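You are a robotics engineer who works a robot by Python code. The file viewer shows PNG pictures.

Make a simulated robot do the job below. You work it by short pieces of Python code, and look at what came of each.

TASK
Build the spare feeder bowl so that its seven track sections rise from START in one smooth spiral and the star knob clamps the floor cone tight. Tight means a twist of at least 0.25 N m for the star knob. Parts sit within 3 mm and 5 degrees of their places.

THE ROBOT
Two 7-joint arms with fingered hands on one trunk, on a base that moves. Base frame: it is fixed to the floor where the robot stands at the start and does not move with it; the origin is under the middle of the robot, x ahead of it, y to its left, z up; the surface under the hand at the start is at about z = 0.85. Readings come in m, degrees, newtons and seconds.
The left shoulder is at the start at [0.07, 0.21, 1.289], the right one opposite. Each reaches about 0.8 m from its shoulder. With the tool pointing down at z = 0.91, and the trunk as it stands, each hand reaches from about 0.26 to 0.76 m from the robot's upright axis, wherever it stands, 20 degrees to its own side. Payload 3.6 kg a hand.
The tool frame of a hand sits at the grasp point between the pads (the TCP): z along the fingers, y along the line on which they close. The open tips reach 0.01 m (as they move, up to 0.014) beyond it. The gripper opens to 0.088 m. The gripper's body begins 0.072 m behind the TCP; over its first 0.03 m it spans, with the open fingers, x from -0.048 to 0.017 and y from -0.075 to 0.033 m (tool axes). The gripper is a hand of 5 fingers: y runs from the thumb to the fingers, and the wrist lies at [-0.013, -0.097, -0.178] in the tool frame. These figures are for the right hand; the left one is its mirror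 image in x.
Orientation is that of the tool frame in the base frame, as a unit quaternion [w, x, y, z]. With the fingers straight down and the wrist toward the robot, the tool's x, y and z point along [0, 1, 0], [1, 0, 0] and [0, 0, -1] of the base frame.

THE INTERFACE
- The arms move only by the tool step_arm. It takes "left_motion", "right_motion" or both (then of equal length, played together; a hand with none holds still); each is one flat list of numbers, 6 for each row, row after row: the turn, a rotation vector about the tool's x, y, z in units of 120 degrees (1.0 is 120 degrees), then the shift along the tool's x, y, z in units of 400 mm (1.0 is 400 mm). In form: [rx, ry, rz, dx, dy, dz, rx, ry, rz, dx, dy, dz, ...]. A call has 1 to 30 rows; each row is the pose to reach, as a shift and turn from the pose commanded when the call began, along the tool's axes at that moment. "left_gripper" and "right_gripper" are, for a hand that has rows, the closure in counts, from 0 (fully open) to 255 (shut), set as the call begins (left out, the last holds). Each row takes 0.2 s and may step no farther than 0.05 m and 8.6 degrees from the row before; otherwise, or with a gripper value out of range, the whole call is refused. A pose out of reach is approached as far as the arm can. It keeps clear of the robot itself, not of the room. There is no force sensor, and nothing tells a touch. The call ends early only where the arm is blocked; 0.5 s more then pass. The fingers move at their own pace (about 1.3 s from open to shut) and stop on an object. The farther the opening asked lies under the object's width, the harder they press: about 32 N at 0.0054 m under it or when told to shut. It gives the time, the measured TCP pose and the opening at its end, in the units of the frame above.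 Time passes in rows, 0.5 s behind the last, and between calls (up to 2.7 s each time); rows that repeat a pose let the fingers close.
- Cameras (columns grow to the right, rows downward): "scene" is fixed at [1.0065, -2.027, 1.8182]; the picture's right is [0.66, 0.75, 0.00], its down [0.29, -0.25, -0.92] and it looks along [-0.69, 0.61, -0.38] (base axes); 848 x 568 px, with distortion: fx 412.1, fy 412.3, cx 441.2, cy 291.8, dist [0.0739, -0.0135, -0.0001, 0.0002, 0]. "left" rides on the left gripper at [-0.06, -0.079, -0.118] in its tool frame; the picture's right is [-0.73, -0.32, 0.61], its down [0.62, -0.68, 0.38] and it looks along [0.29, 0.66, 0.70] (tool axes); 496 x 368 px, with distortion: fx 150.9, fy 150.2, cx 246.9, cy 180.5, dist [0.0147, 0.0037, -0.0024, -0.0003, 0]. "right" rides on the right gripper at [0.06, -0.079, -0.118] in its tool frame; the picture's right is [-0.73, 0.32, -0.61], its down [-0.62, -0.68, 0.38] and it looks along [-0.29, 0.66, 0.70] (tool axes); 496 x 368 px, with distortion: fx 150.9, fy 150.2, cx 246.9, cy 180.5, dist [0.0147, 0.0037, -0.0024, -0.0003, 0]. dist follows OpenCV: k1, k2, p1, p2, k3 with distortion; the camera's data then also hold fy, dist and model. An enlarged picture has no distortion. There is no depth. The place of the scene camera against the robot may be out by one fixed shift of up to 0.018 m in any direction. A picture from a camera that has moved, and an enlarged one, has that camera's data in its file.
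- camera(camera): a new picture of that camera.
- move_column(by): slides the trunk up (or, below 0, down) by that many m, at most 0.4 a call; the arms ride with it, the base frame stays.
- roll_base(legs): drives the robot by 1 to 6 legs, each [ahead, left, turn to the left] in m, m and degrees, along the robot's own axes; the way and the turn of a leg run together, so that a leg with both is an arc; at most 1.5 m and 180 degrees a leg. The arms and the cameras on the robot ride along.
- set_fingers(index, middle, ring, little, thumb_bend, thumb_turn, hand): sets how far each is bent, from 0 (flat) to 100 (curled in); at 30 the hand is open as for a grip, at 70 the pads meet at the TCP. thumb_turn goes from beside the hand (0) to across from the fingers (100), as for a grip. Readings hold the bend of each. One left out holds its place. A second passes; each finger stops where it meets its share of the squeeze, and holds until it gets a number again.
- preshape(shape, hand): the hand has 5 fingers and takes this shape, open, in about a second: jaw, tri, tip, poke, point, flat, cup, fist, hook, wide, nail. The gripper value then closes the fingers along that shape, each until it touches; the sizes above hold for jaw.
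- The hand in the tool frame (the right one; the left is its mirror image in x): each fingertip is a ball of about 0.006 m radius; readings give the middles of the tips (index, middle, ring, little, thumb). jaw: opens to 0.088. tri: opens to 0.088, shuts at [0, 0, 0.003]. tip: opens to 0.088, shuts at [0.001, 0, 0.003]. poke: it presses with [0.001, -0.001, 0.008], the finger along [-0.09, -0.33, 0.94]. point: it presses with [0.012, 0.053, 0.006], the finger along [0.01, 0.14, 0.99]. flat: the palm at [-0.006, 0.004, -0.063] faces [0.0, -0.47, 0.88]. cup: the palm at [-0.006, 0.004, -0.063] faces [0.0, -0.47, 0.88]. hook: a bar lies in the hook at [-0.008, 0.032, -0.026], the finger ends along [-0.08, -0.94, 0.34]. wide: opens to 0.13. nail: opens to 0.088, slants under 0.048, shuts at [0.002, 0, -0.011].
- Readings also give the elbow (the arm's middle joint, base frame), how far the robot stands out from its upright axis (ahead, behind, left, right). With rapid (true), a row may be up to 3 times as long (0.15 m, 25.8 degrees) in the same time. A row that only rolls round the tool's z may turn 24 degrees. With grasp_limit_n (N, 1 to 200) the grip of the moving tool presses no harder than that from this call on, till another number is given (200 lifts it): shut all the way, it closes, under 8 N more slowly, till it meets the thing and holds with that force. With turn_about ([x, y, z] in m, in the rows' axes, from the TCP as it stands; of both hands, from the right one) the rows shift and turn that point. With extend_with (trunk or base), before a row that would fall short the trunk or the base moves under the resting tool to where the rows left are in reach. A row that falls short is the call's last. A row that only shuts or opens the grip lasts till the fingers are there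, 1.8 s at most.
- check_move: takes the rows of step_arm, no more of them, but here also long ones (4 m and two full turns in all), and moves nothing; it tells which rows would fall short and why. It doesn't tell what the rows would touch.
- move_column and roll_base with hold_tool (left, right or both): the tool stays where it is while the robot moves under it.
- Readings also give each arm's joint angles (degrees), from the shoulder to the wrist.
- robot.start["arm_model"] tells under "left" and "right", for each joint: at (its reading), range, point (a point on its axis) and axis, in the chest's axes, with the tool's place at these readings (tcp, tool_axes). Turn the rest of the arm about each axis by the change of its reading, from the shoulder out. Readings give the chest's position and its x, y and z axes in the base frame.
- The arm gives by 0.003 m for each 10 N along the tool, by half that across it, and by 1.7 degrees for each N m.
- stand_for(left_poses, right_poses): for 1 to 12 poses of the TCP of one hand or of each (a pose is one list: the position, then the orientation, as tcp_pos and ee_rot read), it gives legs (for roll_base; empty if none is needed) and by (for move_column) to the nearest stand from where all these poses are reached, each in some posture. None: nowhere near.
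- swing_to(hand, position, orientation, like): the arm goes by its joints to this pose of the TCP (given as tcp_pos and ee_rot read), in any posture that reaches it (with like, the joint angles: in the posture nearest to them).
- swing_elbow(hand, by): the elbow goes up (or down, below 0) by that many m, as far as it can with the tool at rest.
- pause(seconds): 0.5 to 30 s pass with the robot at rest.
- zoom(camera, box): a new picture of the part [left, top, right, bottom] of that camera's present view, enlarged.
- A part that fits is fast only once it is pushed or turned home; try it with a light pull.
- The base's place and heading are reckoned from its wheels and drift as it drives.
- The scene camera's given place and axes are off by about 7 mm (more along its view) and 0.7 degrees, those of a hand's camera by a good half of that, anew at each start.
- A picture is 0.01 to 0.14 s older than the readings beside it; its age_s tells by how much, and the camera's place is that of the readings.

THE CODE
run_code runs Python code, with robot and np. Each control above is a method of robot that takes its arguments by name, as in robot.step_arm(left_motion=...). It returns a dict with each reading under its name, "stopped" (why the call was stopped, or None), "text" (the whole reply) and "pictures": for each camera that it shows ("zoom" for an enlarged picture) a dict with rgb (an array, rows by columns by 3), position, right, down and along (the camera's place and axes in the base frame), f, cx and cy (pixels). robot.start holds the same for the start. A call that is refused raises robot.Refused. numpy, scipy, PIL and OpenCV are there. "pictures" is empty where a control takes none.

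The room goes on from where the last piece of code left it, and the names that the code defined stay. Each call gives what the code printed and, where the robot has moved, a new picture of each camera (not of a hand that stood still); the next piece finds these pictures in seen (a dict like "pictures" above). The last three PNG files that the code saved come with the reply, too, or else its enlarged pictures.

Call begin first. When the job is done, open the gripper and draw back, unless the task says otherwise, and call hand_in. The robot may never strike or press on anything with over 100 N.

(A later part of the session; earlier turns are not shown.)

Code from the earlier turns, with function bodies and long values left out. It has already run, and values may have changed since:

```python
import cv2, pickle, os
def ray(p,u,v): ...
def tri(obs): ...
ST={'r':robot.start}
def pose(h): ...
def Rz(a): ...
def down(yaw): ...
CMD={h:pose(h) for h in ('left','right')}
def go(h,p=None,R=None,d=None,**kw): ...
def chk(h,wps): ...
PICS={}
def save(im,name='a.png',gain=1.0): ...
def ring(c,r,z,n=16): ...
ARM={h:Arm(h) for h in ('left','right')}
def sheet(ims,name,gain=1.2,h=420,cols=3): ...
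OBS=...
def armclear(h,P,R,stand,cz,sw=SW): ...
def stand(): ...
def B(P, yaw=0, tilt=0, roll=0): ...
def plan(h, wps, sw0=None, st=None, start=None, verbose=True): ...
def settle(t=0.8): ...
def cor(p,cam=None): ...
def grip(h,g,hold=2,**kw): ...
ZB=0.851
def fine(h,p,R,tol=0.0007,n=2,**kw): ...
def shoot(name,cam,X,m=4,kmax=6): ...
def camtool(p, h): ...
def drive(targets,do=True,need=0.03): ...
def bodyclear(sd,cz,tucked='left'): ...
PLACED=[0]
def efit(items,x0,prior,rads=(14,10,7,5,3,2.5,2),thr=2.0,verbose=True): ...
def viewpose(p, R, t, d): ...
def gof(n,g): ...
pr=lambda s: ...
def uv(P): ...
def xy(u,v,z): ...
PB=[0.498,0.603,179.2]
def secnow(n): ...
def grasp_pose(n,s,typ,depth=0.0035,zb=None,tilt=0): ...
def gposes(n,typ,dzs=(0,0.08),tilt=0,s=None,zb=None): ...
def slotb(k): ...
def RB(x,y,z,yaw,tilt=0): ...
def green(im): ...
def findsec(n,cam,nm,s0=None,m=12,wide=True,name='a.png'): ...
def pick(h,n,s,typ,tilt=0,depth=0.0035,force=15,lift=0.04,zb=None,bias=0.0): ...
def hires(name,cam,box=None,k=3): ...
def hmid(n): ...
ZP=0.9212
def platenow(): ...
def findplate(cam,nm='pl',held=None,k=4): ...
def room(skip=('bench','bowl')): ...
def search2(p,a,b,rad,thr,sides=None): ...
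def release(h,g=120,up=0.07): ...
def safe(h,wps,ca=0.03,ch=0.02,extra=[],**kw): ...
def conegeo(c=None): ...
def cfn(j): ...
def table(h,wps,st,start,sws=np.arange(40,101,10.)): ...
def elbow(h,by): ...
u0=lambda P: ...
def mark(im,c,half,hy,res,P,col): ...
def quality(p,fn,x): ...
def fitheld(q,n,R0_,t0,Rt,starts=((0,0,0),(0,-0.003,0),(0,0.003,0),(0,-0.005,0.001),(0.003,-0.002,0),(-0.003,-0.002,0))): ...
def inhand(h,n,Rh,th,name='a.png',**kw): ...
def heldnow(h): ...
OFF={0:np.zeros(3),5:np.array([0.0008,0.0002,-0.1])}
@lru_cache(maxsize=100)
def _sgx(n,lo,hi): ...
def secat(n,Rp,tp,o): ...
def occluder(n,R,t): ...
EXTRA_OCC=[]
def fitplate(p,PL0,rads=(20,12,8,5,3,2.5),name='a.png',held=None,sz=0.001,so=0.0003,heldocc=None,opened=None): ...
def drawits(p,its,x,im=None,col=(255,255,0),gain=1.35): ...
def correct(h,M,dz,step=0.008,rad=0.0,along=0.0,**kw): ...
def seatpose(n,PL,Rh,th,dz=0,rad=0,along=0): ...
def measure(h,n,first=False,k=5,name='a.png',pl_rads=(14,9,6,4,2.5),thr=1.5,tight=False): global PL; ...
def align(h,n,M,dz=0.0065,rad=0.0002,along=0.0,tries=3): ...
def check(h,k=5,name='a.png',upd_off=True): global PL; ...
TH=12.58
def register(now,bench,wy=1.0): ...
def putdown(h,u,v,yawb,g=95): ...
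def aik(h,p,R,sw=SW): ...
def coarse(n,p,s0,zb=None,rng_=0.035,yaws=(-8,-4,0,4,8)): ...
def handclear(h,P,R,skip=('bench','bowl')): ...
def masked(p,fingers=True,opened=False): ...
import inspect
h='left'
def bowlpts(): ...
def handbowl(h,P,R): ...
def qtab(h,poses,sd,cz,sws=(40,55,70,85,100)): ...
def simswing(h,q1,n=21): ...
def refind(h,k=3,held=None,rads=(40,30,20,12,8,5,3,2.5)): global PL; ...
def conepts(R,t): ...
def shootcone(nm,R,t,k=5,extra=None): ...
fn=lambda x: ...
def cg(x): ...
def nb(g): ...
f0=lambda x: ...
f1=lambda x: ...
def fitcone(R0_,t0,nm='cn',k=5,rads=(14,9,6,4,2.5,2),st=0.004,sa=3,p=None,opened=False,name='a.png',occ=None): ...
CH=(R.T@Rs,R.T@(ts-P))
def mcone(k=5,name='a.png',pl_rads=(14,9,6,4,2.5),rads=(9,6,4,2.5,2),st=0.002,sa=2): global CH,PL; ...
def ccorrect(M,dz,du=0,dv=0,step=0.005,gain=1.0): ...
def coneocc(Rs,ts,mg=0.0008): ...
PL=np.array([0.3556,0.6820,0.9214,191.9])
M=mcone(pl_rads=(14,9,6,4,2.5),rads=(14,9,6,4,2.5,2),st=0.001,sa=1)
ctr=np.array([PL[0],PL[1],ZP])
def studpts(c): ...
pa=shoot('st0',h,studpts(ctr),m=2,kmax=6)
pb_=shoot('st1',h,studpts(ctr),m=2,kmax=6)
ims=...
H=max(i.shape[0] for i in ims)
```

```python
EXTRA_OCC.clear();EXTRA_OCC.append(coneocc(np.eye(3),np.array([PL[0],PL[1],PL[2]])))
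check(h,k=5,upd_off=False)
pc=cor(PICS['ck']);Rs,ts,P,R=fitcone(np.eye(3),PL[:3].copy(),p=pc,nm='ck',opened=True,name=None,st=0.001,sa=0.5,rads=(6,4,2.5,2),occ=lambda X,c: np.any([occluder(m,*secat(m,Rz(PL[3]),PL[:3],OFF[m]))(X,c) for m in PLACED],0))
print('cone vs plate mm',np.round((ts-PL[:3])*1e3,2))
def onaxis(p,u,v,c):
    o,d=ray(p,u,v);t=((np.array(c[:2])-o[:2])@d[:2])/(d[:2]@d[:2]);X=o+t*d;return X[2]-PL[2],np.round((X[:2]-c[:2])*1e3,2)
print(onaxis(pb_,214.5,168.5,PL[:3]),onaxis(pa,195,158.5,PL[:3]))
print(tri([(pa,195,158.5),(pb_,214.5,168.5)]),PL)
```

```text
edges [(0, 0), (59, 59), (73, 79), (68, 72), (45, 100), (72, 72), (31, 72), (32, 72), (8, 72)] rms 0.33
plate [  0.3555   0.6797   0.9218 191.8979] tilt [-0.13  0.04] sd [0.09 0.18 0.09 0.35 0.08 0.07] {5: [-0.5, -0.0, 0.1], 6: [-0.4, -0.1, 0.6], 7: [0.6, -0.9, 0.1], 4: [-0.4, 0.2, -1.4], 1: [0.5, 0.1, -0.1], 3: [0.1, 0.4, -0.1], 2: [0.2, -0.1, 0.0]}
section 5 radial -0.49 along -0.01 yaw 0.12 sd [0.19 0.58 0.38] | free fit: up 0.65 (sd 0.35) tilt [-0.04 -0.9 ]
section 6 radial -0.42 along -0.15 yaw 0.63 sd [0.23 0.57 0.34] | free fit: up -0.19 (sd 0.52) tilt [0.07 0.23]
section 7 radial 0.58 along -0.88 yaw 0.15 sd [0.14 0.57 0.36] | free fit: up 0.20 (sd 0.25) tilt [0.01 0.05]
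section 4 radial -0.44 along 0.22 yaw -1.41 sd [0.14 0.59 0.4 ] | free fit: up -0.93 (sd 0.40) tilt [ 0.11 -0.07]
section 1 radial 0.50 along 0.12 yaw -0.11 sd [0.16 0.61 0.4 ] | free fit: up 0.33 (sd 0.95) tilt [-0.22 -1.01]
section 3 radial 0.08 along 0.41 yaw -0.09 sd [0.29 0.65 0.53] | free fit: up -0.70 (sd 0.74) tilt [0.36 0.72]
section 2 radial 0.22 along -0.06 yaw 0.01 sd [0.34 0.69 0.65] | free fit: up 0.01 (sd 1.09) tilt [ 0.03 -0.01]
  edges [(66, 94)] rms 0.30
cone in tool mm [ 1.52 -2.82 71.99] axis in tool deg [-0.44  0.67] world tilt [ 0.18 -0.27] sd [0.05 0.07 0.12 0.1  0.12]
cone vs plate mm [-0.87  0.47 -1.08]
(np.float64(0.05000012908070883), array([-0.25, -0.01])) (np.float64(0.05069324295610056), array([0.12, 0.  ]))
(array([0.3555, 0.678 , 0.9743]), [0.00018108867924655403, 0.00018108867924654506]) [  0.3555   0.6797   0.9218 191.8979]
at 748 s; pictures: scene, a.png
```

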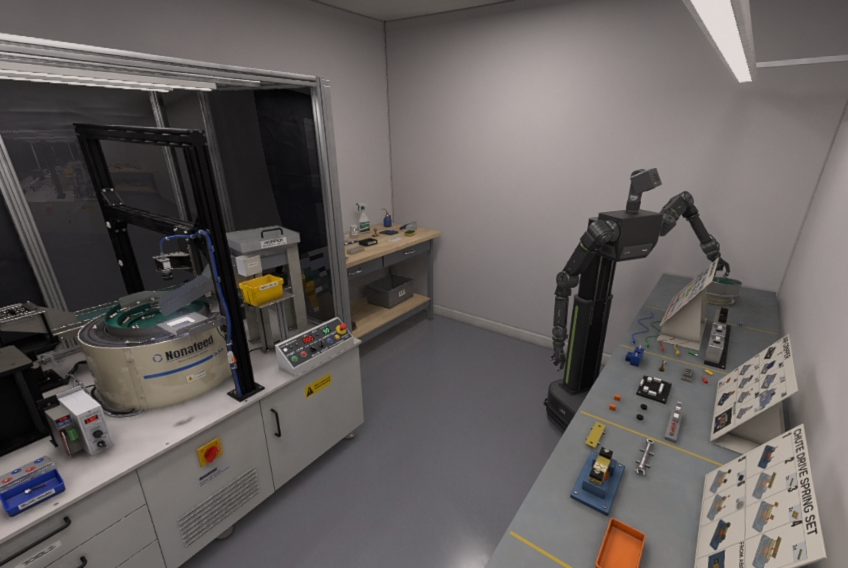

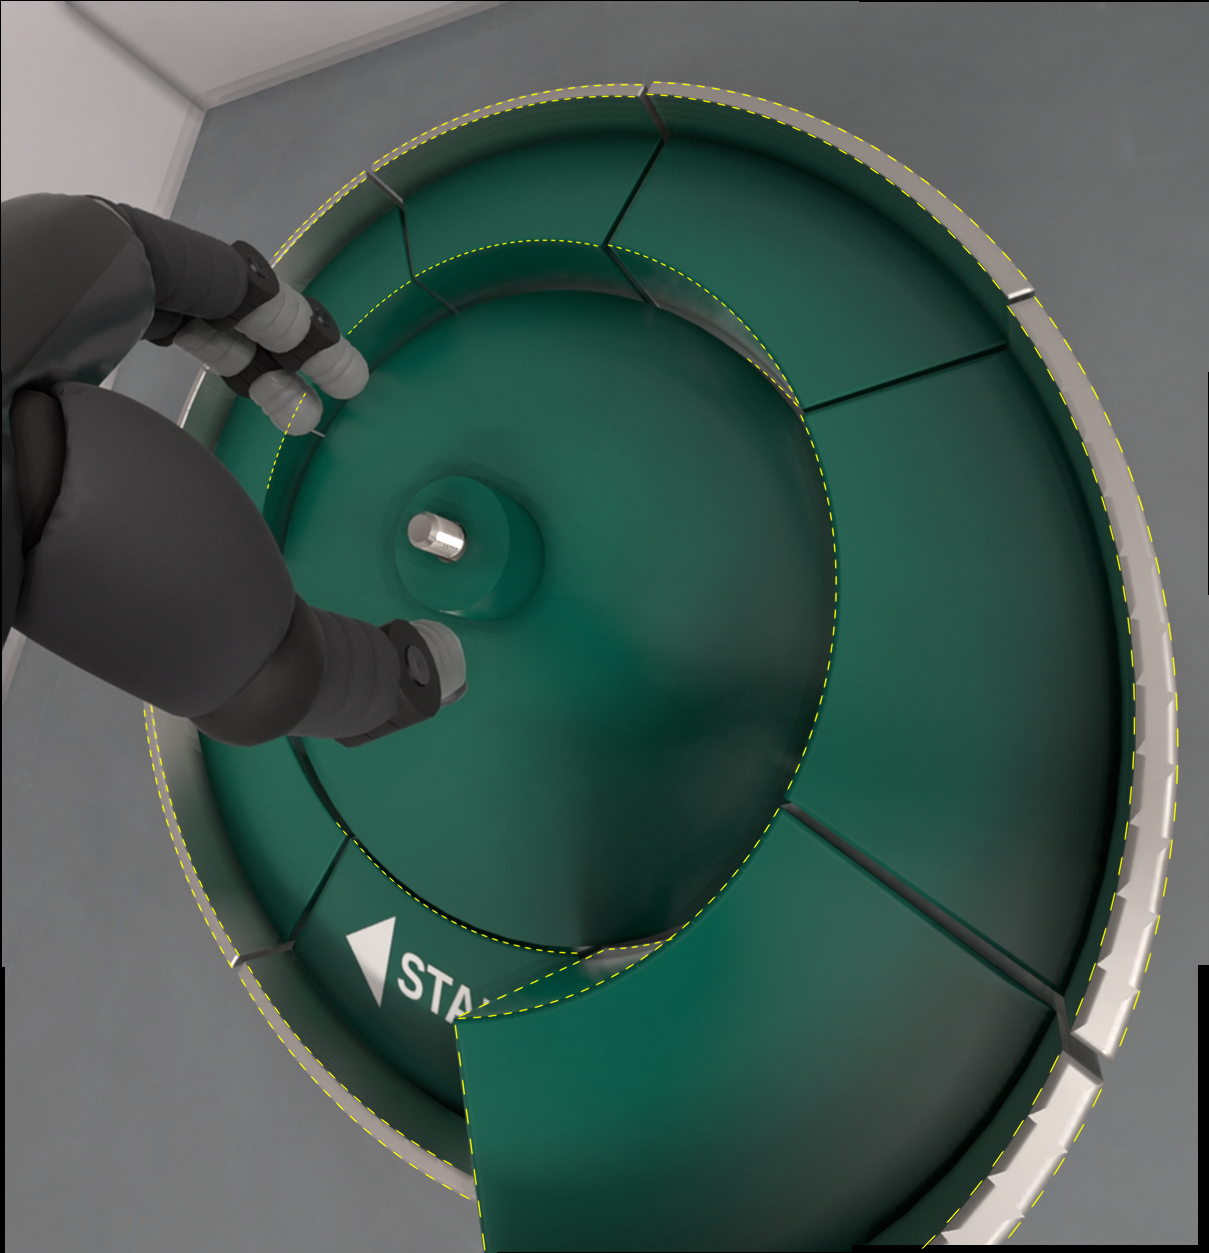

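```python
PL=np.array([0.3555,0.6812,0.9215,191.9]);register([PL[0],PL[1],PL[3]],PB)
OB=OBS.pop('bowl')
ys=np.arange(-90,151,10.);sws=np.radians(np.arange(30,91,10.));zc=ZP+0.06
def sweep(sd,cz):
    Q=np.full((len(ys),len(sws),7),np.nan);Mg=np.full((len(ys),len(sws)),-99.);C=Mg.copy()
    for i,y in enumerate(ys):
        s=armclear(h,[PB[0],PB[1],zc],down(y),sd,cz,sws)
        if s is not None: Q[i]=s['q'];Mg[i]=s['m'];C[i]=np.minimum(s['c'],s['self'])
    return Q,Mg,C
out=[]
for u in (-0.15,-0.1,-0.05,0.0):
  for v in (0.1,0.18,0.26,0.34):
    for hd in (-60,-45,-30,-15,0):
      for cz in (1.22,1.29,1.36):
        if bodyclear((u,v,hd),cz,'right')<0.06: continue
        Q,Mg,C=sweep((u,v,hd),cz);sp=np.abs(np.diff(Q,axis=0)).max(2)/10
        for j in range(len(sws)):
            for i in range(len(ys)-12):
                m=Mg[i:i+13,j].min();c=C[i:i+13,j].min();s_=np.nanmax(sp[i:i+12,j]) if m>0 else 99
                if m>15 and c>0.06: out.append((round(float(s_),2),int(m),round(float(c),2),u,v,hd,cz,int(round(np.degrees(sws[j]))),int(ys[i]),int(np.abs(Q[i:i+13,j,5]).min()),int(np.abs(Q[i:i+13,j,1]-90).min())))
OBS['bowl']=OB
out.sort();print(len(out))
for o in out[:15]: print(o)
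print()
for o in sorted([o for o in out if o[1]>=22],key=lambda o:o[0])[:15]: print(o)
```

```text
map: O [ 0.0023 -0.0165  0.    ] TH 12.70 stand [  0.024   0.129 -32.8  ]
73
(2.52, 15, 0.16, 0.0, 0.26, -15, 1.36, 80, -90, 29, 11)
(2.53, 16, 0.13, -0.1, 0.34, -30, 1.36, 80, -90, 28, 12)
(2.54, 15, 0.12, -0.1, 0.34, -15, 1.36, 80, -90, 28, 17)
(2.59, 15, 0.16, -0.05, 0.26, 0, 1.36, 80, -80, 28, 26)
(2.65, 15, 0.18, 0.0, 0.26, -30, 1.29, 70, -90, 25, 19)
(2.65, 15, 0.18, 0.0, 0.26, -30, 1.29, 70, -80, 25, 22)
(2.65, 15, 0.2, -0.05, 0.1, -30, 1.29, 70, -50, 28, 16)
(2.66, 16, 0.11, -0.1, 0.34, -15, 1.29, 70, -90, 26, 13)
(2.66, 16, 0.17, -0.15, 0.34, -45, 1.29, 70, -80, 26, 15)
(2.66, 16, 0.22, -0.1, 0.26, -45, 1.29, 70, -70, 26, 27)
(2.66, 17, 0.18, -0.05, 0.26, -30, 1.29, 70, -80, 26, 13)
(2.68, 15, 0.16, -0.05, 0.26, 0, 1.29, 70, -80, 27, 23)
(2.69, 15, 0.2, 0.0, 0.1, -30, 1.29, 70, -50, 27, 26)
(2.7, 15, 0.22, 0.0, 0.18, -15, 1.29, 70, -70, 26, 2)
(2.7, 16, 0.14, 0.0, 0.26, 0, 1.29, 70, -90, 26, 15)
at 748 s; pictures: none, as the robot has not moved
```

```python
OB=OBS.pop('bowl')
for sd,cz in [((-0.07,0.25,-32),1.31),((-0.1,0.3,-32),1.33)]:
    print(sd,cz,bodyclear(sd,cz,'right'))
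    qtab(h,[(np.array([PB[0],PB[1],zc]),down(y)) for y in (-80,-60,-40,-20,0,20,40,60,80)],sd,cz,(55,70,85))
    qtab(h,[(np.array([0.37,0.325,z]),down(-45)) for z in (0.868,0.95,1.06)],sd,cz,(55,70,85))
OBS['bowl']=OB
print(ARM[h].R.T@ARM[h].ax[6],ARM[h].wt)
```

```text
(-0.07, 0.25, -32) 1.31 0.23887878638643462
[0.5  0.6  0.98] 55: m10 c214 63 98 -101 69 153 -59 -107 | 70: m15 c214 106 102 -131 69 137 -64 -98 | 85: m9 c214 -51 71 39 69 122 -71 -92
[0.5  0.6  0.98] 55: m10 c221 65 104 -104 79 153 -43 -91 | 70: m24 c213 96 108 -122 79 134 -49 -80 | 85: m16 c214 117 113 -130 79 118 -57 -72
[0.5  0.6  0.98] 55: m18 c213 64 108 -104 90 145 -26 -68 | 70: m27 c205 92 112 -119 90 122 -34 -53 | 85: m20 c207 112 118 -126 90 106 -44 -46
[0.5  0.6  0.98] 55: m35 c210 63 111 -104 99 103 -13 -11 | 70: m28 c202 89 115 -118 99 90 -25 -7 | 85: m21 c204 109 121 -125 99 82 -36 -8
[0.5  0.6  0.98] 55: m35 c211 60 111 -101 105 44 -21 63 | 70: m29 c201 88 115 -117 105 53 -30 45 | 85: m20 c204 108 122 -126 105 54 -40 32
[0.5  0.6  0.98] 55: m33 c217 54 109 -96 110 34 -37 93 | 70: m29 c205 87 112 -117 110 37 -44 77 | 85: m18 c206 109 119 -128 110 38 -52 64
[0.5  0.6  0.98] 55: m28 c227 44 105 -85 111 38 -52 110 | 70: m20 c212 86 107 -116 111 36 -60 98 | 85: m13 c211 113 115 -133 111 33 -67 87
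[0.5  0.6  0.98] 55: m16 c213 24 101 -64 108 47 -64 125 | 70: m7 c213 85 101 -115 108 42 -73 115 | 85: m0 c213 120 109 -140 108 36 -81 106
[0.5  0.6  0.98] 55: m7 c197 -4 100 -35 103 59 -73 137 | 70: m-2 c197 85 95 -114 103 52 -83 130 | 85: m-11 c197 134 104 -152 103 43 -92 122
[0.37 0.32 0.87] 55: m21 c108 60 78 -120 122 -10 -35 93 | 70: m21 c108 -3 77 -49 122 2 -34 69 | 85: m21 c108 -26 66 -19 122 14 -36 46
[0.37 0.32 0.95] 55: m8 c131 -44 99 -6 135 2 -36 87 | 70: m8 c131 -54 85 10 135 15 -38 64 | 85: m8 c131 -44 72 6 135 26 -43 44
[0.37 0.32 1.06] -
(-0.1, 0.3, -32) 1.33 0.26887878638643464
[0.5  0.6  0.98] 55: m9 c205 5 91 -44 68 154 -54 -103 | 70: m21 c196 -39 82 13 68 137 -59 -95 | 85: m14 c195 -29 74 15 68 122 -66 -88
[0.5  0.6  0.98] 55: m11 c189 56 96 -96 79 152 -37 -86 | 70: m8 c179 110 101 -138 79 132 -43 -74 | 85: m18 c179 -47 70 32 79 115 -51 -67
[0.5  0.6  0.98] 55: m24 c179 58 100 -99 89 139 -20 -58 | 70: m17 c169 100 105 -129 89 114 -28 -42 | 85: m9 c169 -56 67 40 89 99 -39 -36
[0.5  0.6  0.98] 55: m44 c176 56 102 -97 98 75 -12 21 | 70: m20 c165 96 107 -126 98 75 -23 11 | 85: m8 c165 119 114 -138 98 71 -34 4
[0.5  0.6  0.98] 55: m39 c179 49 102 -91 104 35 -25 78 | 70: m20 c166 95 106 -126 104 43 -33 59 | 85: m7 c166 119 114 -139 104 45 -42 45
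[0.5  0.6  0.98] 55: m36 c189 33 99 -75 107 32 -42 100 | 70: m19 c173 95 102 -127 107 34 -49 86 | 85: m9 c171 -56 68 34 107 33 -55 73
[0.5  0.6  0.98] 55: m24 c205 0 98 -41 106 39 -56 116 | 70: m14 c186 100 97 -132 106 36 -63 105 | 85: m10 c182 -46 72 24 106 32 -70 94
[0.5  0.6  0.98] 55: m13 c213 -37 99 -3 103 50 -67 129 | 70: m4 c204 -29 88 -1 103 44 -76 121 | 85: m-2 c198 -26 76 5 103 36 -83 112
[0.5  0.6  0.98] 55: m5 c197 -58 103 18 96 63 -75 140 | 70: m-4 c197 66 84 -96 96 54 -85 134 | 85: m-12 c197 181 102 158 96 44 -93 127
[0.37 0.32 0.87] 55: m15 c108 72 64 -131 113 -7 -36 101 | 70: m30 c108 43 69 -95 113 2 -36 80 | 85: m30 c108 10 66 -57 113 11 -37 58
[0.37 0.32 0.95] 55: m-5 c131 102 68 -152 127 4 -38 95 | 70: m16 c131 68 77 -112 127 14 -40 74 | 85: m16 c131 10 75 -48 127 22 -45 55
[0.37 0.32 1.06] 55: m4 c170 -32 114 0 139 27 -36 85 | 70: m4 c170 -35 100 8 139 37 -43 66 | 85: m4 c170 9 86 -30 139 42 -53 51
[ 0.     -0.6019 -0.7986] [ 0.0126 -0.0969 -0.1778]
at 748 s; pictures: none, as the robot has not moved
```

```python
OB=OBS.pop('bowl')
sd,cz=(-0.13,0.23,-32),1.33
qtab(h,[(np.array([PB[0],PB[1],zc]),down(y)) for y in (-80,-60,-40,-20,0,20,40,60,80)],sd,cz,(55,70,85))
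qtab(h,[(np.array([0.37,0.325,z]),down(-45)) for z in (0.868,0.95,1.06)],sd,cz,(55,70,85))
OBS['bowl']=OB
p,R=CMD[h]
safe(h,[(p+[0,0,0.08],R),B([0.54,0.58,1.125],30)],step=0.025);print(ST['r']['left_joint angles'])
drive([(-0.13,0.23,stand()[0][2])]);print(uv(pose(h)[0]))
```

```text
[0.5  0.6  0.98] 55: m6 c214 49 79 -87 34 156 -74 -113 | 70: m4 c214 28 77 -52 34 141 -76 -109 | 85: m0 c214 16 74 -27 34 126 -80 -106
[0.5  0.6  0.98] 55: m5 c221 -23 87 -15 54 158 -53 -96 | 70: m23 c221 -30 81 4 54 140 -57 -89 | 85: m18 c221 -25 74 13 54 124 -62 -83
[0.5  0.6  0.98] 55: m10 c240 77 96 -116 68 153 -34 -76 | 70: m4 c240 116 102 -142 68 132 -39 -64 | 85: m19 c240 -46 70 32 68 114 -46 -57
[0.5  0.6  0.98] 55: m33 c248 68 100 -108 80 130 -17 -37 | 70: m14 c240 105 105 -132 80 107 -26 -24 | 85: m11 c241 -54 67 39 80 93 -36 -21
[0.5  0.6  0.98] 55: m44 c247 61 101 -102 88 66 -16 43 | 70: m17 c238 101 106 -129 88 66 -26 31 | 85: m8 c239 -57 66 40 88 63 -36 23
[0.5  0.6  0.98] 55: m47 c253 51 99 -91 92 44 -31 83 | 70: m17 c241 100 103 -129 92 45 -39 69 | 85: m10 c241 -55 68 37 92 43 -47 58
[0.5  0.6  0.98] 55: m34 c240 27 97 -68 93 44 -46 102 | 70: m13 c240 104 99 -133 93 41 -54 92 | 85: m17 c240 -48 71 30 93 37 -61 82
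[0.5  0.6  0.98] 55: m21 c213 -19 96 -20 90 52 -59 116 | 70: m11 c213 -54 85 24 90 45 -67 108 | 85: m6 c213 -32 75 14 90 38 -74 100
[0.5  0.6  0.98] 55: m6 c197 -59 98 19 83 63 -69 127 | 70: m2 c197 32 85 -60 83 53 -78 121 | 85: m-4 c197 -7 77 -10 83 43 -85 115
[0.37 0.32 0.87] 55: m35 c108 55 77 -111 108 -5 -22 88 | 70: m35 c108 3 75 -51 108 15 -24 57 | 85: m35 c108 -18 65 -21 108 30 -28 31
[0.37 0.32 0.95] 55: m11 c131 -54 98 5 122 10 -24 79 | 70: m21 c131 -28 85 -12 122 28 -29 51 | 85: m21 c131 -34 72 1 122 39 -36 30
[0.37 0.32 1.06] 55: m10 c170 0 110 -35 133 39 -23 62 | 70: m10 c170 40 101 -66 133 52 -33 41 | 85: m10 c170 107 103 -126 133 56 -45 28
rows 6 unreach [] sw 39..39 end 39 min margin 10 arm clear 0.152 self 0.247 hand (0.204, 5, 'board')
left at [0.4016 0.6671 1.1246] err mm [ 0.1 -0.9 -0.4] deg [ 0.21 -0.09  0.17] w 0.0512
   sw (np.float64(27.0), np.float64(8.291536802743451)) [('board', 0.202, [0.5, 0.49, 1.24]), ('back', 0.209, [0.55, 0.6, 1.16])]
[21.4, 138.9, -79.7, 114.6, 56.6, -14.5, 93.1]
legs [[-0.185, 0.001, 0.0]] least room (0.052, 'bowl', [0.39, 0.68, 1.11], [-0.12, 0.23, -32.8])
stand [ -0.131   0.229 -32.9  ] 1.319
[0.3849 0.6801 1.1247]
at 752 s; pictures: scene, right, left
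```

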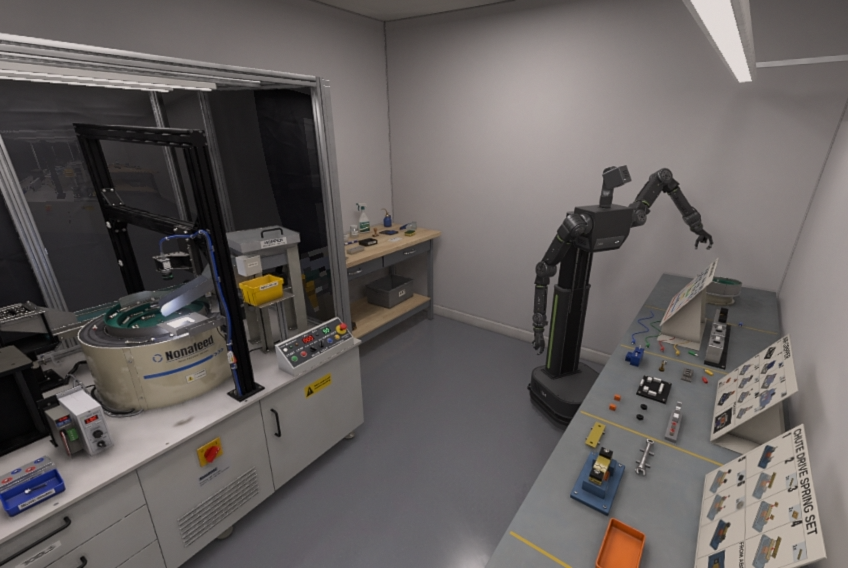

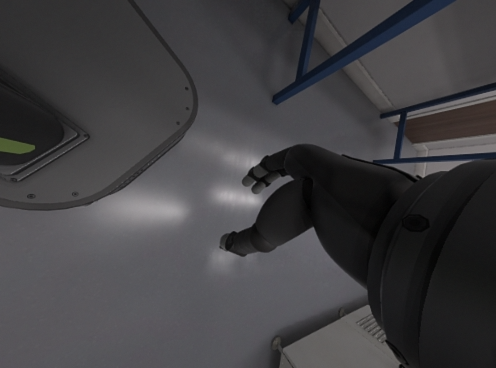

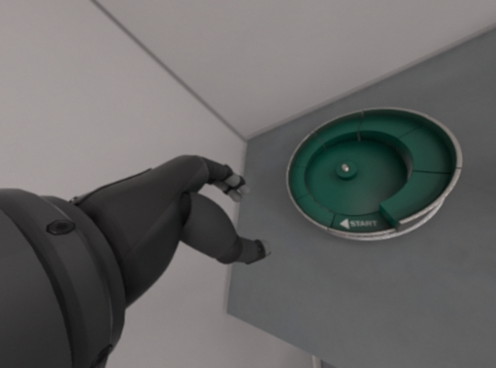

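```python
EXTRA_OCC.clear();EXTRA_OCC.append(coneocc(np.eye(3),platenow()[:3],0.002))
refind(h,k=5,rads=(30,20,12,8,5,3,2.5))
EXTRA_OCC.clear();EXTRA_OCC.append(coneocc(np.eye(3),PL[:3].copy(),0.002))
save(PICS['pl'],'b.png',1.35)
p,R=CMD[h]
for sw_ in (50,60):
    s=armclear(h,uv(p),Rz(-TH)@R,*stand(),np.radians([sw_]));print(sw_,s['Eb'],s['q'].round(),s['m'],s['c'])
print(ST['r']['left_elbow'])
o=plan(h,[B([0.40,0.52,1.10],0),B([0.36,0.40,1.03],-45),B([0.36,0.35,0.96],-45)])
```

```text
edges [(10, 24), (71, 72), (72, 72), (72, 72), (120, 120), (72, 72), (77, 78), (72, 72), (72, 72)] rms 0.36
plate [  0.3569   0.6814   0.9206 191.9079] tilt [-0.05  0.16] sd [0.06 0.08 0.14 0.12 0.06 0.06] {5: [0.6, 0.2, -0.1], 6: [0.1, -0.1, 0.2], 7: [0.6, -0.8, -0.0], 4: [0.5, 0.2, -1.1], 1: [0.4, 0.1, -0.2], 3: [0.4, 0.2, 0.4], 2: [0.5, -0.1, 0.1]}
shift mm [1.4 0.2] turn 0.01
map: O [ 0.0037 -0.0164  0.    ] TH 12.71 stand [ -0.132   0.23  -32.908]
50 [[0.0472 0.6414 1.4609]] [[ 46. 136. -84. 114.  67. -31.  70.]] [11.2662] [0.2536]
60 [[0.029  0.6563 1.4274]] [[ 57. 135. -86. 114.  67. -39.  64.]] [11.9867] [0.2387]
[-0.0289, 0.5863, 1.5151]
rows 15 unreach [] sw 36..54 end 54 min margin 10 arm clear 0.140 self 0.228 hand (0.038, 7, 'board')
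at 753 s; pictures: scene, a.png, b.png
```

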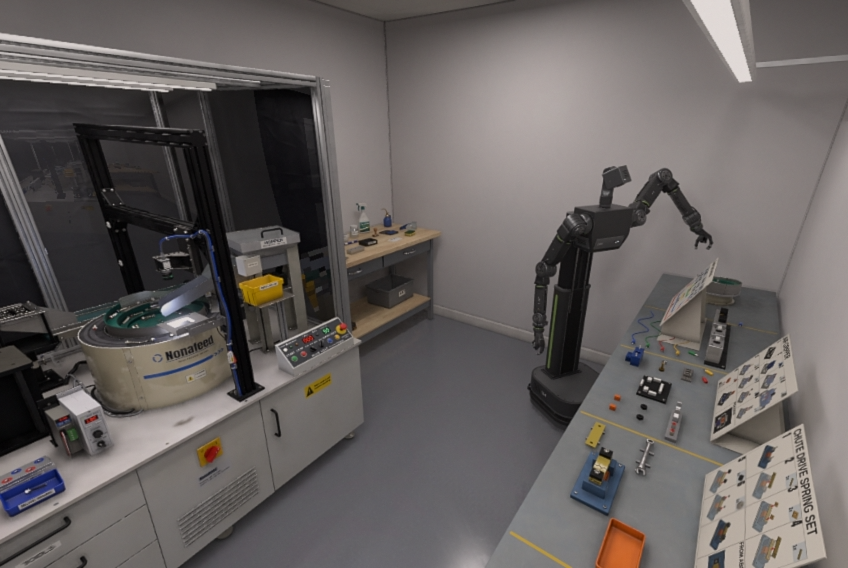

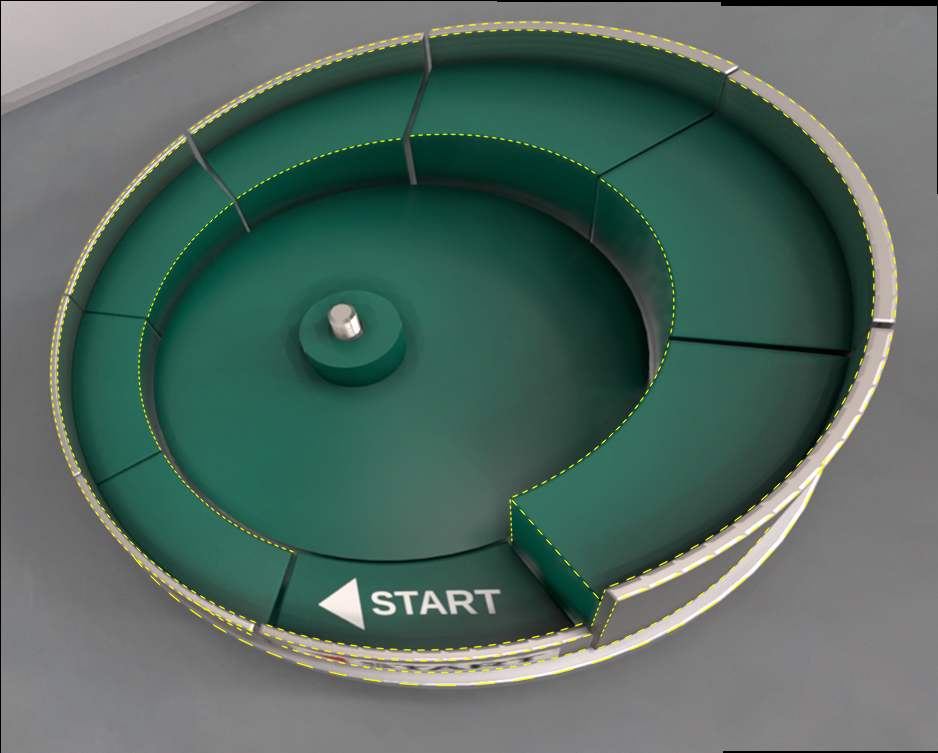

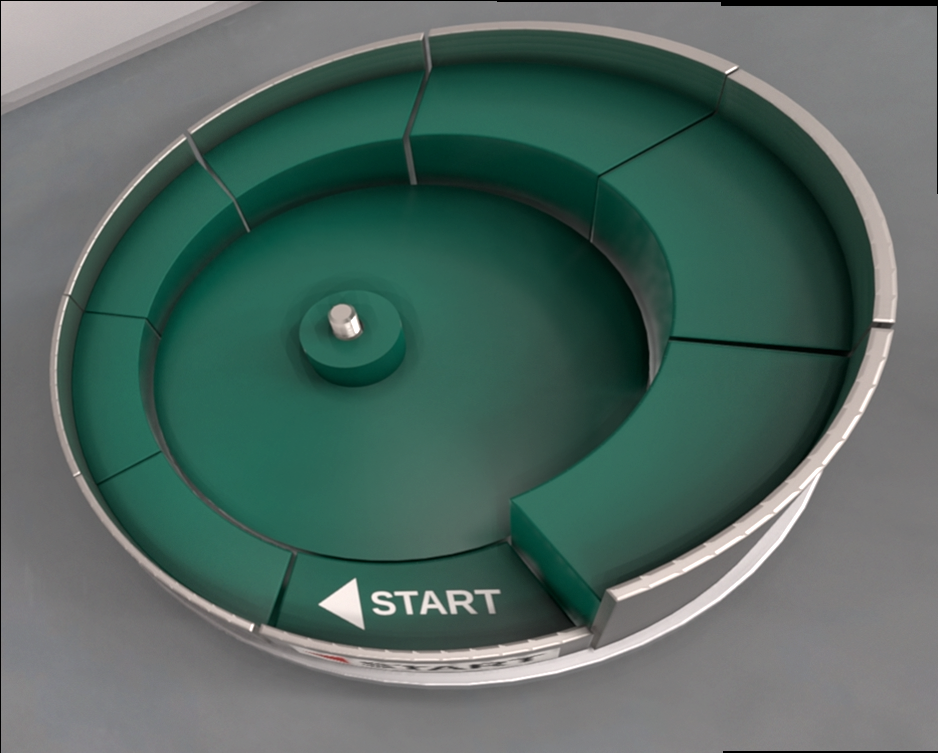

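```python
elbow(h,-0.08)
KV=[]
def kshot(nm,c=None,r=0.035):
    settle(0.6);c=np.array(xy(0.37,0.325,ZB)) if c is None else c
    return shoot(nm,h,np.r_[ring(c,r,c[2],12),ring(c,r,c[2]+0.03,12)],m=1,kmax=6)
safe(h,[B([0.40,0.52,1.10],0),B([0.35,0.42,1.03],-40),B([0.33,0.42,0.93],-50)],step=0.025);print(ST['r']['left_joint angles'])
KV.append(kshot('k0'))
safe(h,[B([0.365,0.345,0.94],-45)],step=0.02);print(ST['r']['left_joint angles'])
KV.append(kshot('k1'))
def big(p,g=2.2,s=2): return cv2.resize((255*np.clip(p['rgb']/255.*g,0,1)**0.8).astype(np.uint8),None,fx=s,fy=s,interpolation=cv2.INTER_CUBIC)
sheet([big(p) for p in KV],'a.png',gain=1,cols=2)
```

```text
elbow [-0.1082, 0.6265, 1.4407] (np.float64(57.00000000000001), np.float64(11.999143869549101)) [53.2, 135.8, -85.0, 114.7, 66.8, -36.7, 66.0] tcp err [0.5 0.4 0. ]
rows 15 unreach [] sw 54..57 end 54 min margin 12 arm clear 0.117 self 0.247 hand (0.103, 7, 'board')
left at [0.2337 0.4689 0.9305] err mm [0.4 3.  0.5] deg [-0.1  -0.05 -0.14] w 0.0512
   sw (np.float64(51.0), np.float64(23.500150355431742)) [('board', 0.101, [0.33, 0.42, 0.91]), ('sup2', 0.127, [0.33, 0.42, 0.91])]
[64.4, 105.0, -117.7, 121.0, 21.1, -8.1, 48.8]
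rows 3 unreach [] sw 51..51 end 51 min margin 21 arm clear 0.115 self 0.232 hand (0.04, 7, 'board')
left at [0.2836 0.4    0.9405] err mm [-0.3 -0.5  0.5] deg [0.05 0.16 0.03] w 0.0512
   sw (np.float64(63.0), np.float64(15.099430157172606)) [('board', 0.027, [0.37, 0.34, 0.92]), ('sup2', 0.049, [0.37, 0.34, 0.92])]
[71.3, 93.7, -116.2, 123.0, 22.4, -24.3, 59.2]
a.png cell 990 736
at 762 s; pictures: scene, left, a.png
```

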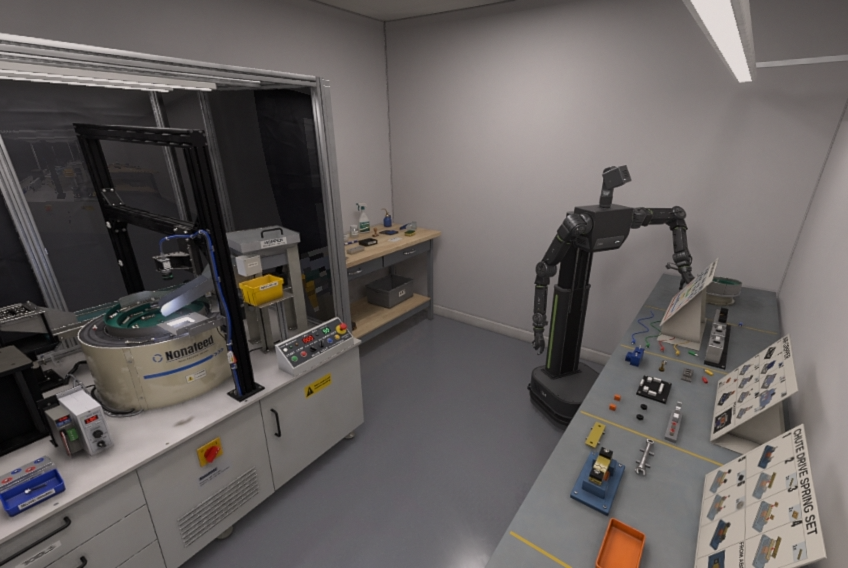

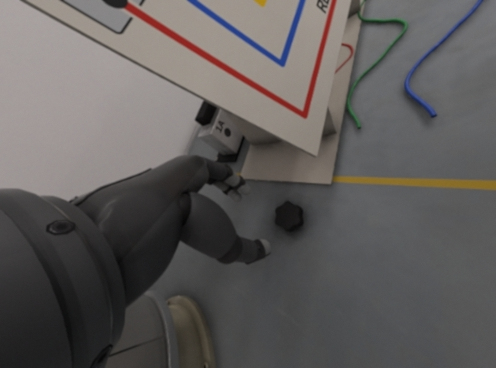

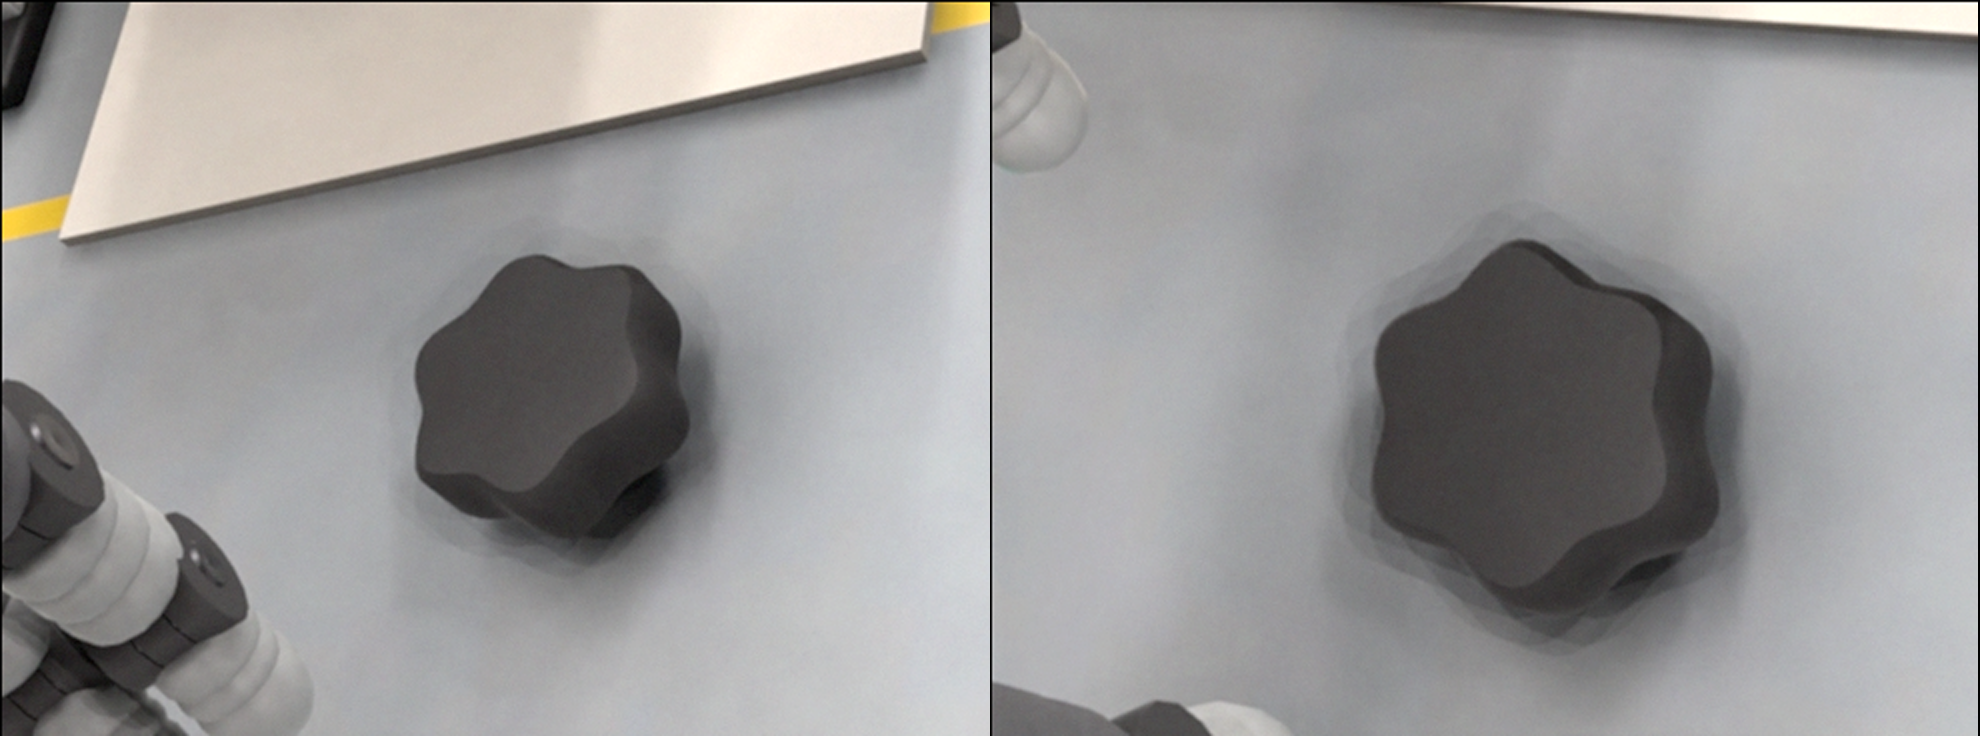

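```python
Xc,res=tri([(KV[0],525/2,375/2),(KV[1],(1518-990)/2,412/2)]);print(Xc,uv(Xc),res)
def hit(p,u,v,z): o,d=ray(p,u,v);return o+d*(z-o[2])/d[2]
lob=[hit(KV[1],(u-990)/2,v/2,Xc[2])-Xc for u,v in [(1521,241),(1655,318),(1660,495),(1516,588),(1380,510),(1380,335)]]
print([(round(np.hypot(*l[:2])*1e3,1),round(np.degrees(np.arctan2(l[1],l[0])),1)) for l in lob])
KN=dict(r0=0.0215,a=0.0015,b=0.0,top=Xc[2]-ZB,hb=0.011,br=0.012)
def knobgeo(k=None,boss=True):
    k=k or KN;a=np.linspace(0,2*np.pi,97);rf=lambda a:k['r0']+k['a']*np.cos(6*a)+k['b']*np.cos(12*a);r=rf(a);a2=np.linspace(0,2*np.pi,37)
    E={'t':np.c_[r*np.cos(a),r*np.sin(a),k['top']+0*a],'b':np.c_[r*np.cos(a),r*np.sin(a),k['hb']+0*a]}
    if boss: E['bs']=np.c_[k['br']*np.cos(a2),k['br']*np.sin(a2),0*a2]
    def inside(X,e=0.0002):
        r=np.hypot(X[...,0],X[...,1]);z=X[...,2];an=np.arctan2(X[...,1],X[...,0])
        return ((r<rf(an)-e)&(z>k['hb']+e)&(z<k['top']-e))|((r<k['br']-e)&(z>e)&(z<k['hb']+2*e))
    inside.cls=lambda X,Xp:np.ones(len(X),int)
    return E,inside
ph0=np.degrees(np.angle(np.mean([np.exp(6j*np.arctan2(l[1],l[0])) for l in lob])))/6;KN['r0']=np.mean([np.hypot(*l[:2]) for l in lob])-0.0015
ks=['r0','a','b','top','hb','br']
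def kk(x): return {k:KN[k]+x[3+i] for i,k in enumerate(ks)}
fs=[(lambda j:lambda x:(*knobgeo(kk(x)),Rz(ph0+x[2]),np.array([Xc[0]+x[0],Xc[1]+x[1],ZB])+x[9:12]*(1 if j else -1)))(j) for j in (0,1)]
def brighten(p): 
    q={k:v for k,v in p.items() if k not in('_f','mask')};q['rgb']=(255*np.clip(p['rgb']/255.*2.0,0,1)**0.7).astype(np.uint8);return q
qs=[masked(brighten(p),True,True) for p in KV]
x,sd=efit([(qs[0],fs[0]),(qs[1],fs[1])],np.zeros(12),lambda x:np.r_[x[9:12]/0.0004,x[3:9]/0.004],rads=(12,9,6,4,3,2.5,2),thr=1.5)
print({k:round(v*1e3,2) for k,v in kk(x).items()},ph0+x[2],np.round(x*1e3,2),np.round(sd*1e3,2))
sheet([cv2.resize(drawits(q,[(q,f)],x,gain=1),None,fx=2,fy=2) for q,f in zip(qs,fs)],'a.png',gain=1,cols=2)
```

```text
[0.2817 0.3848 0.873 ] [0.3594 0.3302 0.873 ] [2.9717504661807003e-05, 2.9717504661824578e-05]
[(np.float64(19.4), np.float64(-65.3)), (np.float64(18.0), np.float64(-122.7)), (np.float64(17.8), np.float64(175.3)), (np.float64(18.5), np.float64(114.9)), (np.float64(19.5), np.float64(58.2)), (np.float64(19.6), np.float64(-3.5))]
  edges [(59, 154), (36, 136)] rms 0.09
{'r0': np.float64(16.96), 'a': np.float64(1.5), 'b': np.float64(-0.0), 'top': np.float64(23.52), 'hb': np.float64(9.53), 'br': np.float64(11.64)} -3.865935156206791 [ -0.03   0.08 -20.66  -0.32   0.    -0.     1.57  -1.47  -0.36   0.1    0.08   0.04] [  0.63   0.22 418.15   0.16   0.07   0.07   0.97   1.04   0.9    0.17   0.2    0.26]
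a.png cell 990 736
at 762 s; pictures: a.png
```

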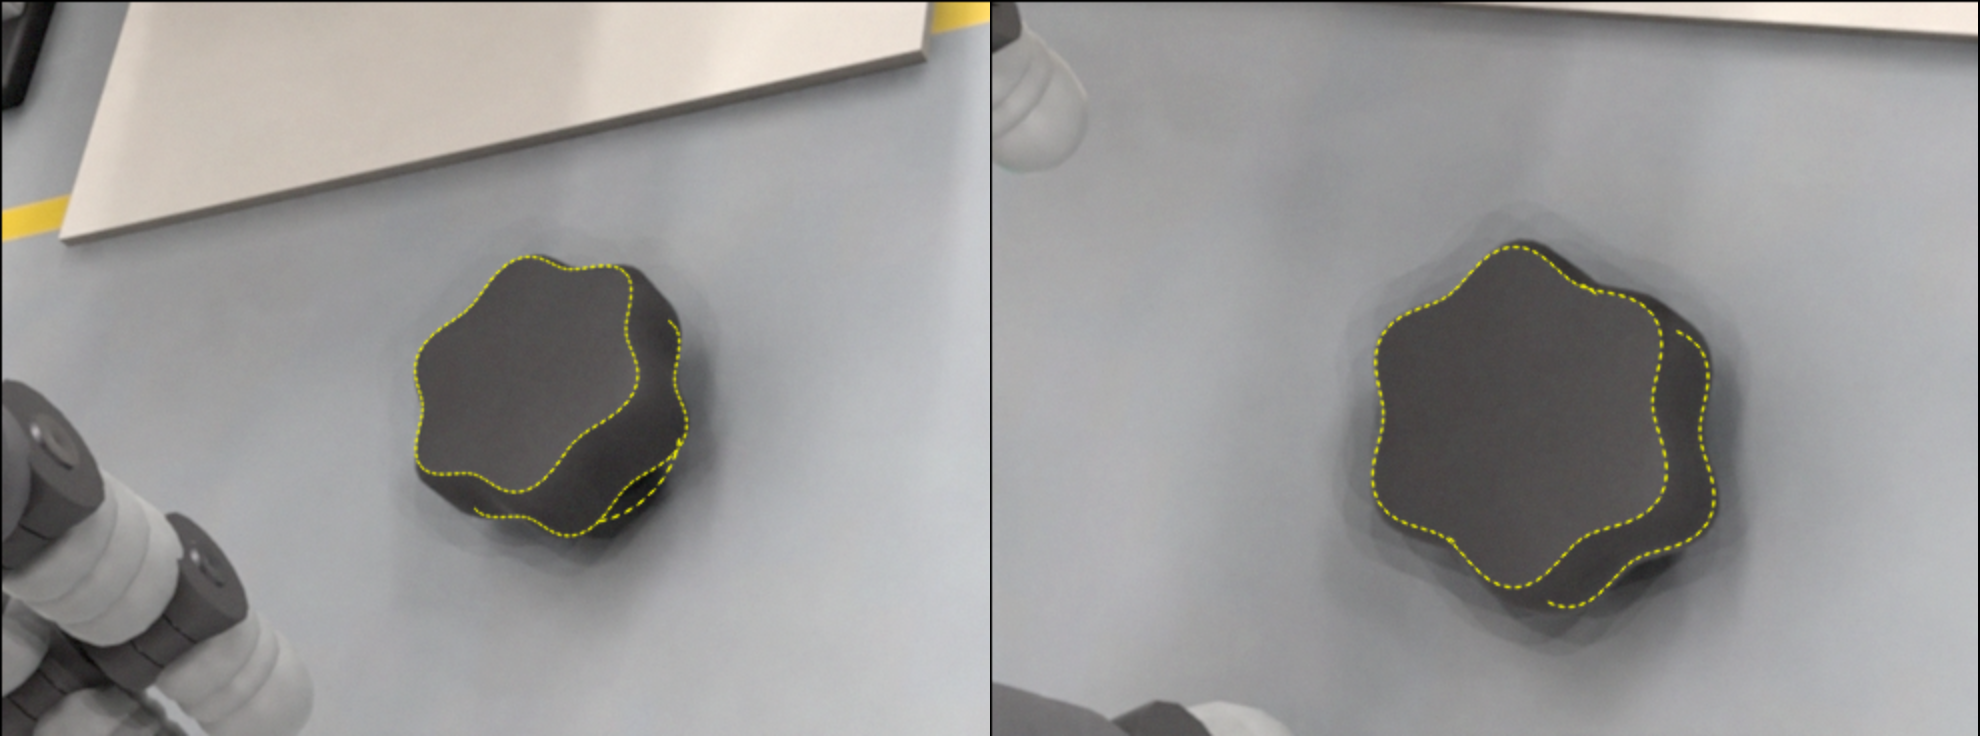

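```python
KN.update({k:float(v) for k,v in kk(x).items()});KN['b']=0.0;kc=np.array([Xc[0]+x[0],Xc[1]+x[1],ZB]);kph=ph0+x[2]
_KG=knobgeo(KN,boss=False)
def fitknob(R0_,t0,nm='kn',rads=(12,9,6,4,3,2.5,2),st=0.004,sa=3,sy=10,p=None,opened=False,name='a.png',sz=None,quiet=False):
    if p is None: settle(0.6);p=shoot(nm,h,np.r_[ring([0,0],0.027,0,12),ring([0,0],0.027,0.026,12)]@R0_.T+t0,m=1,kmax=6)
    q=masked(brighten(p),True,opened);fn=lambda x:(*_KG,R0_@cv2.Rodrigues(x[3:6])[0],t0+x[:3]+R0_@(np.array([0,0,0.017])-cv2.Rodrigues(x[3:6])[0]@np.array([0,0,0.017])))
    x,sd=efit([(q,fn)],np.zeros(6),lambda x:np.r_[x[:2]/st,x[2]/(sz or st),x[3:5]/np.radians(sa),x[5]/np.radians(sy)],rads=rads,thr=1.2,verbose=not quiet);_,_,Rs,ts=fn(x)
    P,R=camtool(PICS[nm],h);Rt=R.T@Rs;ph=(np.degrees(np.arctan2(Rt[1,0],Rt[0,0]))+30)%60-30
    print('knob base in tool mm',np.round(R.T@(ts-P)*1e3,2),'axis in tool deg',np.round(np.degrees(Rt[:2,2]),2),'phase %.1f'%ph,'world tilt',np.round(np.degrees(Rs[:2,2]),2),'sd',np.round(np.r_[sd[:3]*1e3,np.degrees(sd[3:])],2))
    if name: save(cv2.resize(drawits(q,[(q,fn)],x,gain=1),None,fx=1.5,fy=1.5),name)
    fitknob.last=(q,fn,x);return Rs,ts,P,R
gR=down(kph+30-60);print('bench yaw',kph-30-TH)
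gp=kc+[0,0,0.0200]+gR@[0,0.001,0]
print(handclear(h,uv(gp),Rz(-TH)@gR));fine(h,gp+[0,0,0.03],gR,step=0.015,n=1)
Rs,ts,P,R=fitknob(Rz(kph),kc,opened=True,sa=0.3,sz=0.0007);print(ts,uv(ts))
print(ST['r']['left_joint angles'],chk(h,[(gp,gR)]))
```

```text
bench yaw -46.573878717311416
(0.039, 4, 'board')
left at [0.2829 0.3842 0.9023] uv [0.3604 0.3293 0.9023] err mm [ 0.4 -0.1  1.3] deg [-0.04 -0.41 -0.18] sw (np.float64(57.00000000000001), np.float64(26.213595077245174)) w 0.0512
  edges [(40, 137)] rms 0.16
knob base in tool mm [-1.31 -1.12 50.03] axis in tool deg [0.14 0.35] phase -0.3 world tilt [ 0.01 -0.01] sd [0.27 0.1  0.47 0.21 0.21 0.54]
[0.2812 0.3836 0.8509] [0.3586 0.3292 0.8509]
[67.2, 86.1, -118.9, 118.2, 3.7, -23.4, 77.4] every row is in reach
left fingertips at the last pose, as now bent (base frame): [[0.305, 0.361, 0.867], [0.312, 0.373, 0.868], [0.289, 0.405, 0.917], [0.294, 0.414, 0.923], [0.256, 0.402, 0.868]]
at 765 s; pictures: scene, left, a.png
```

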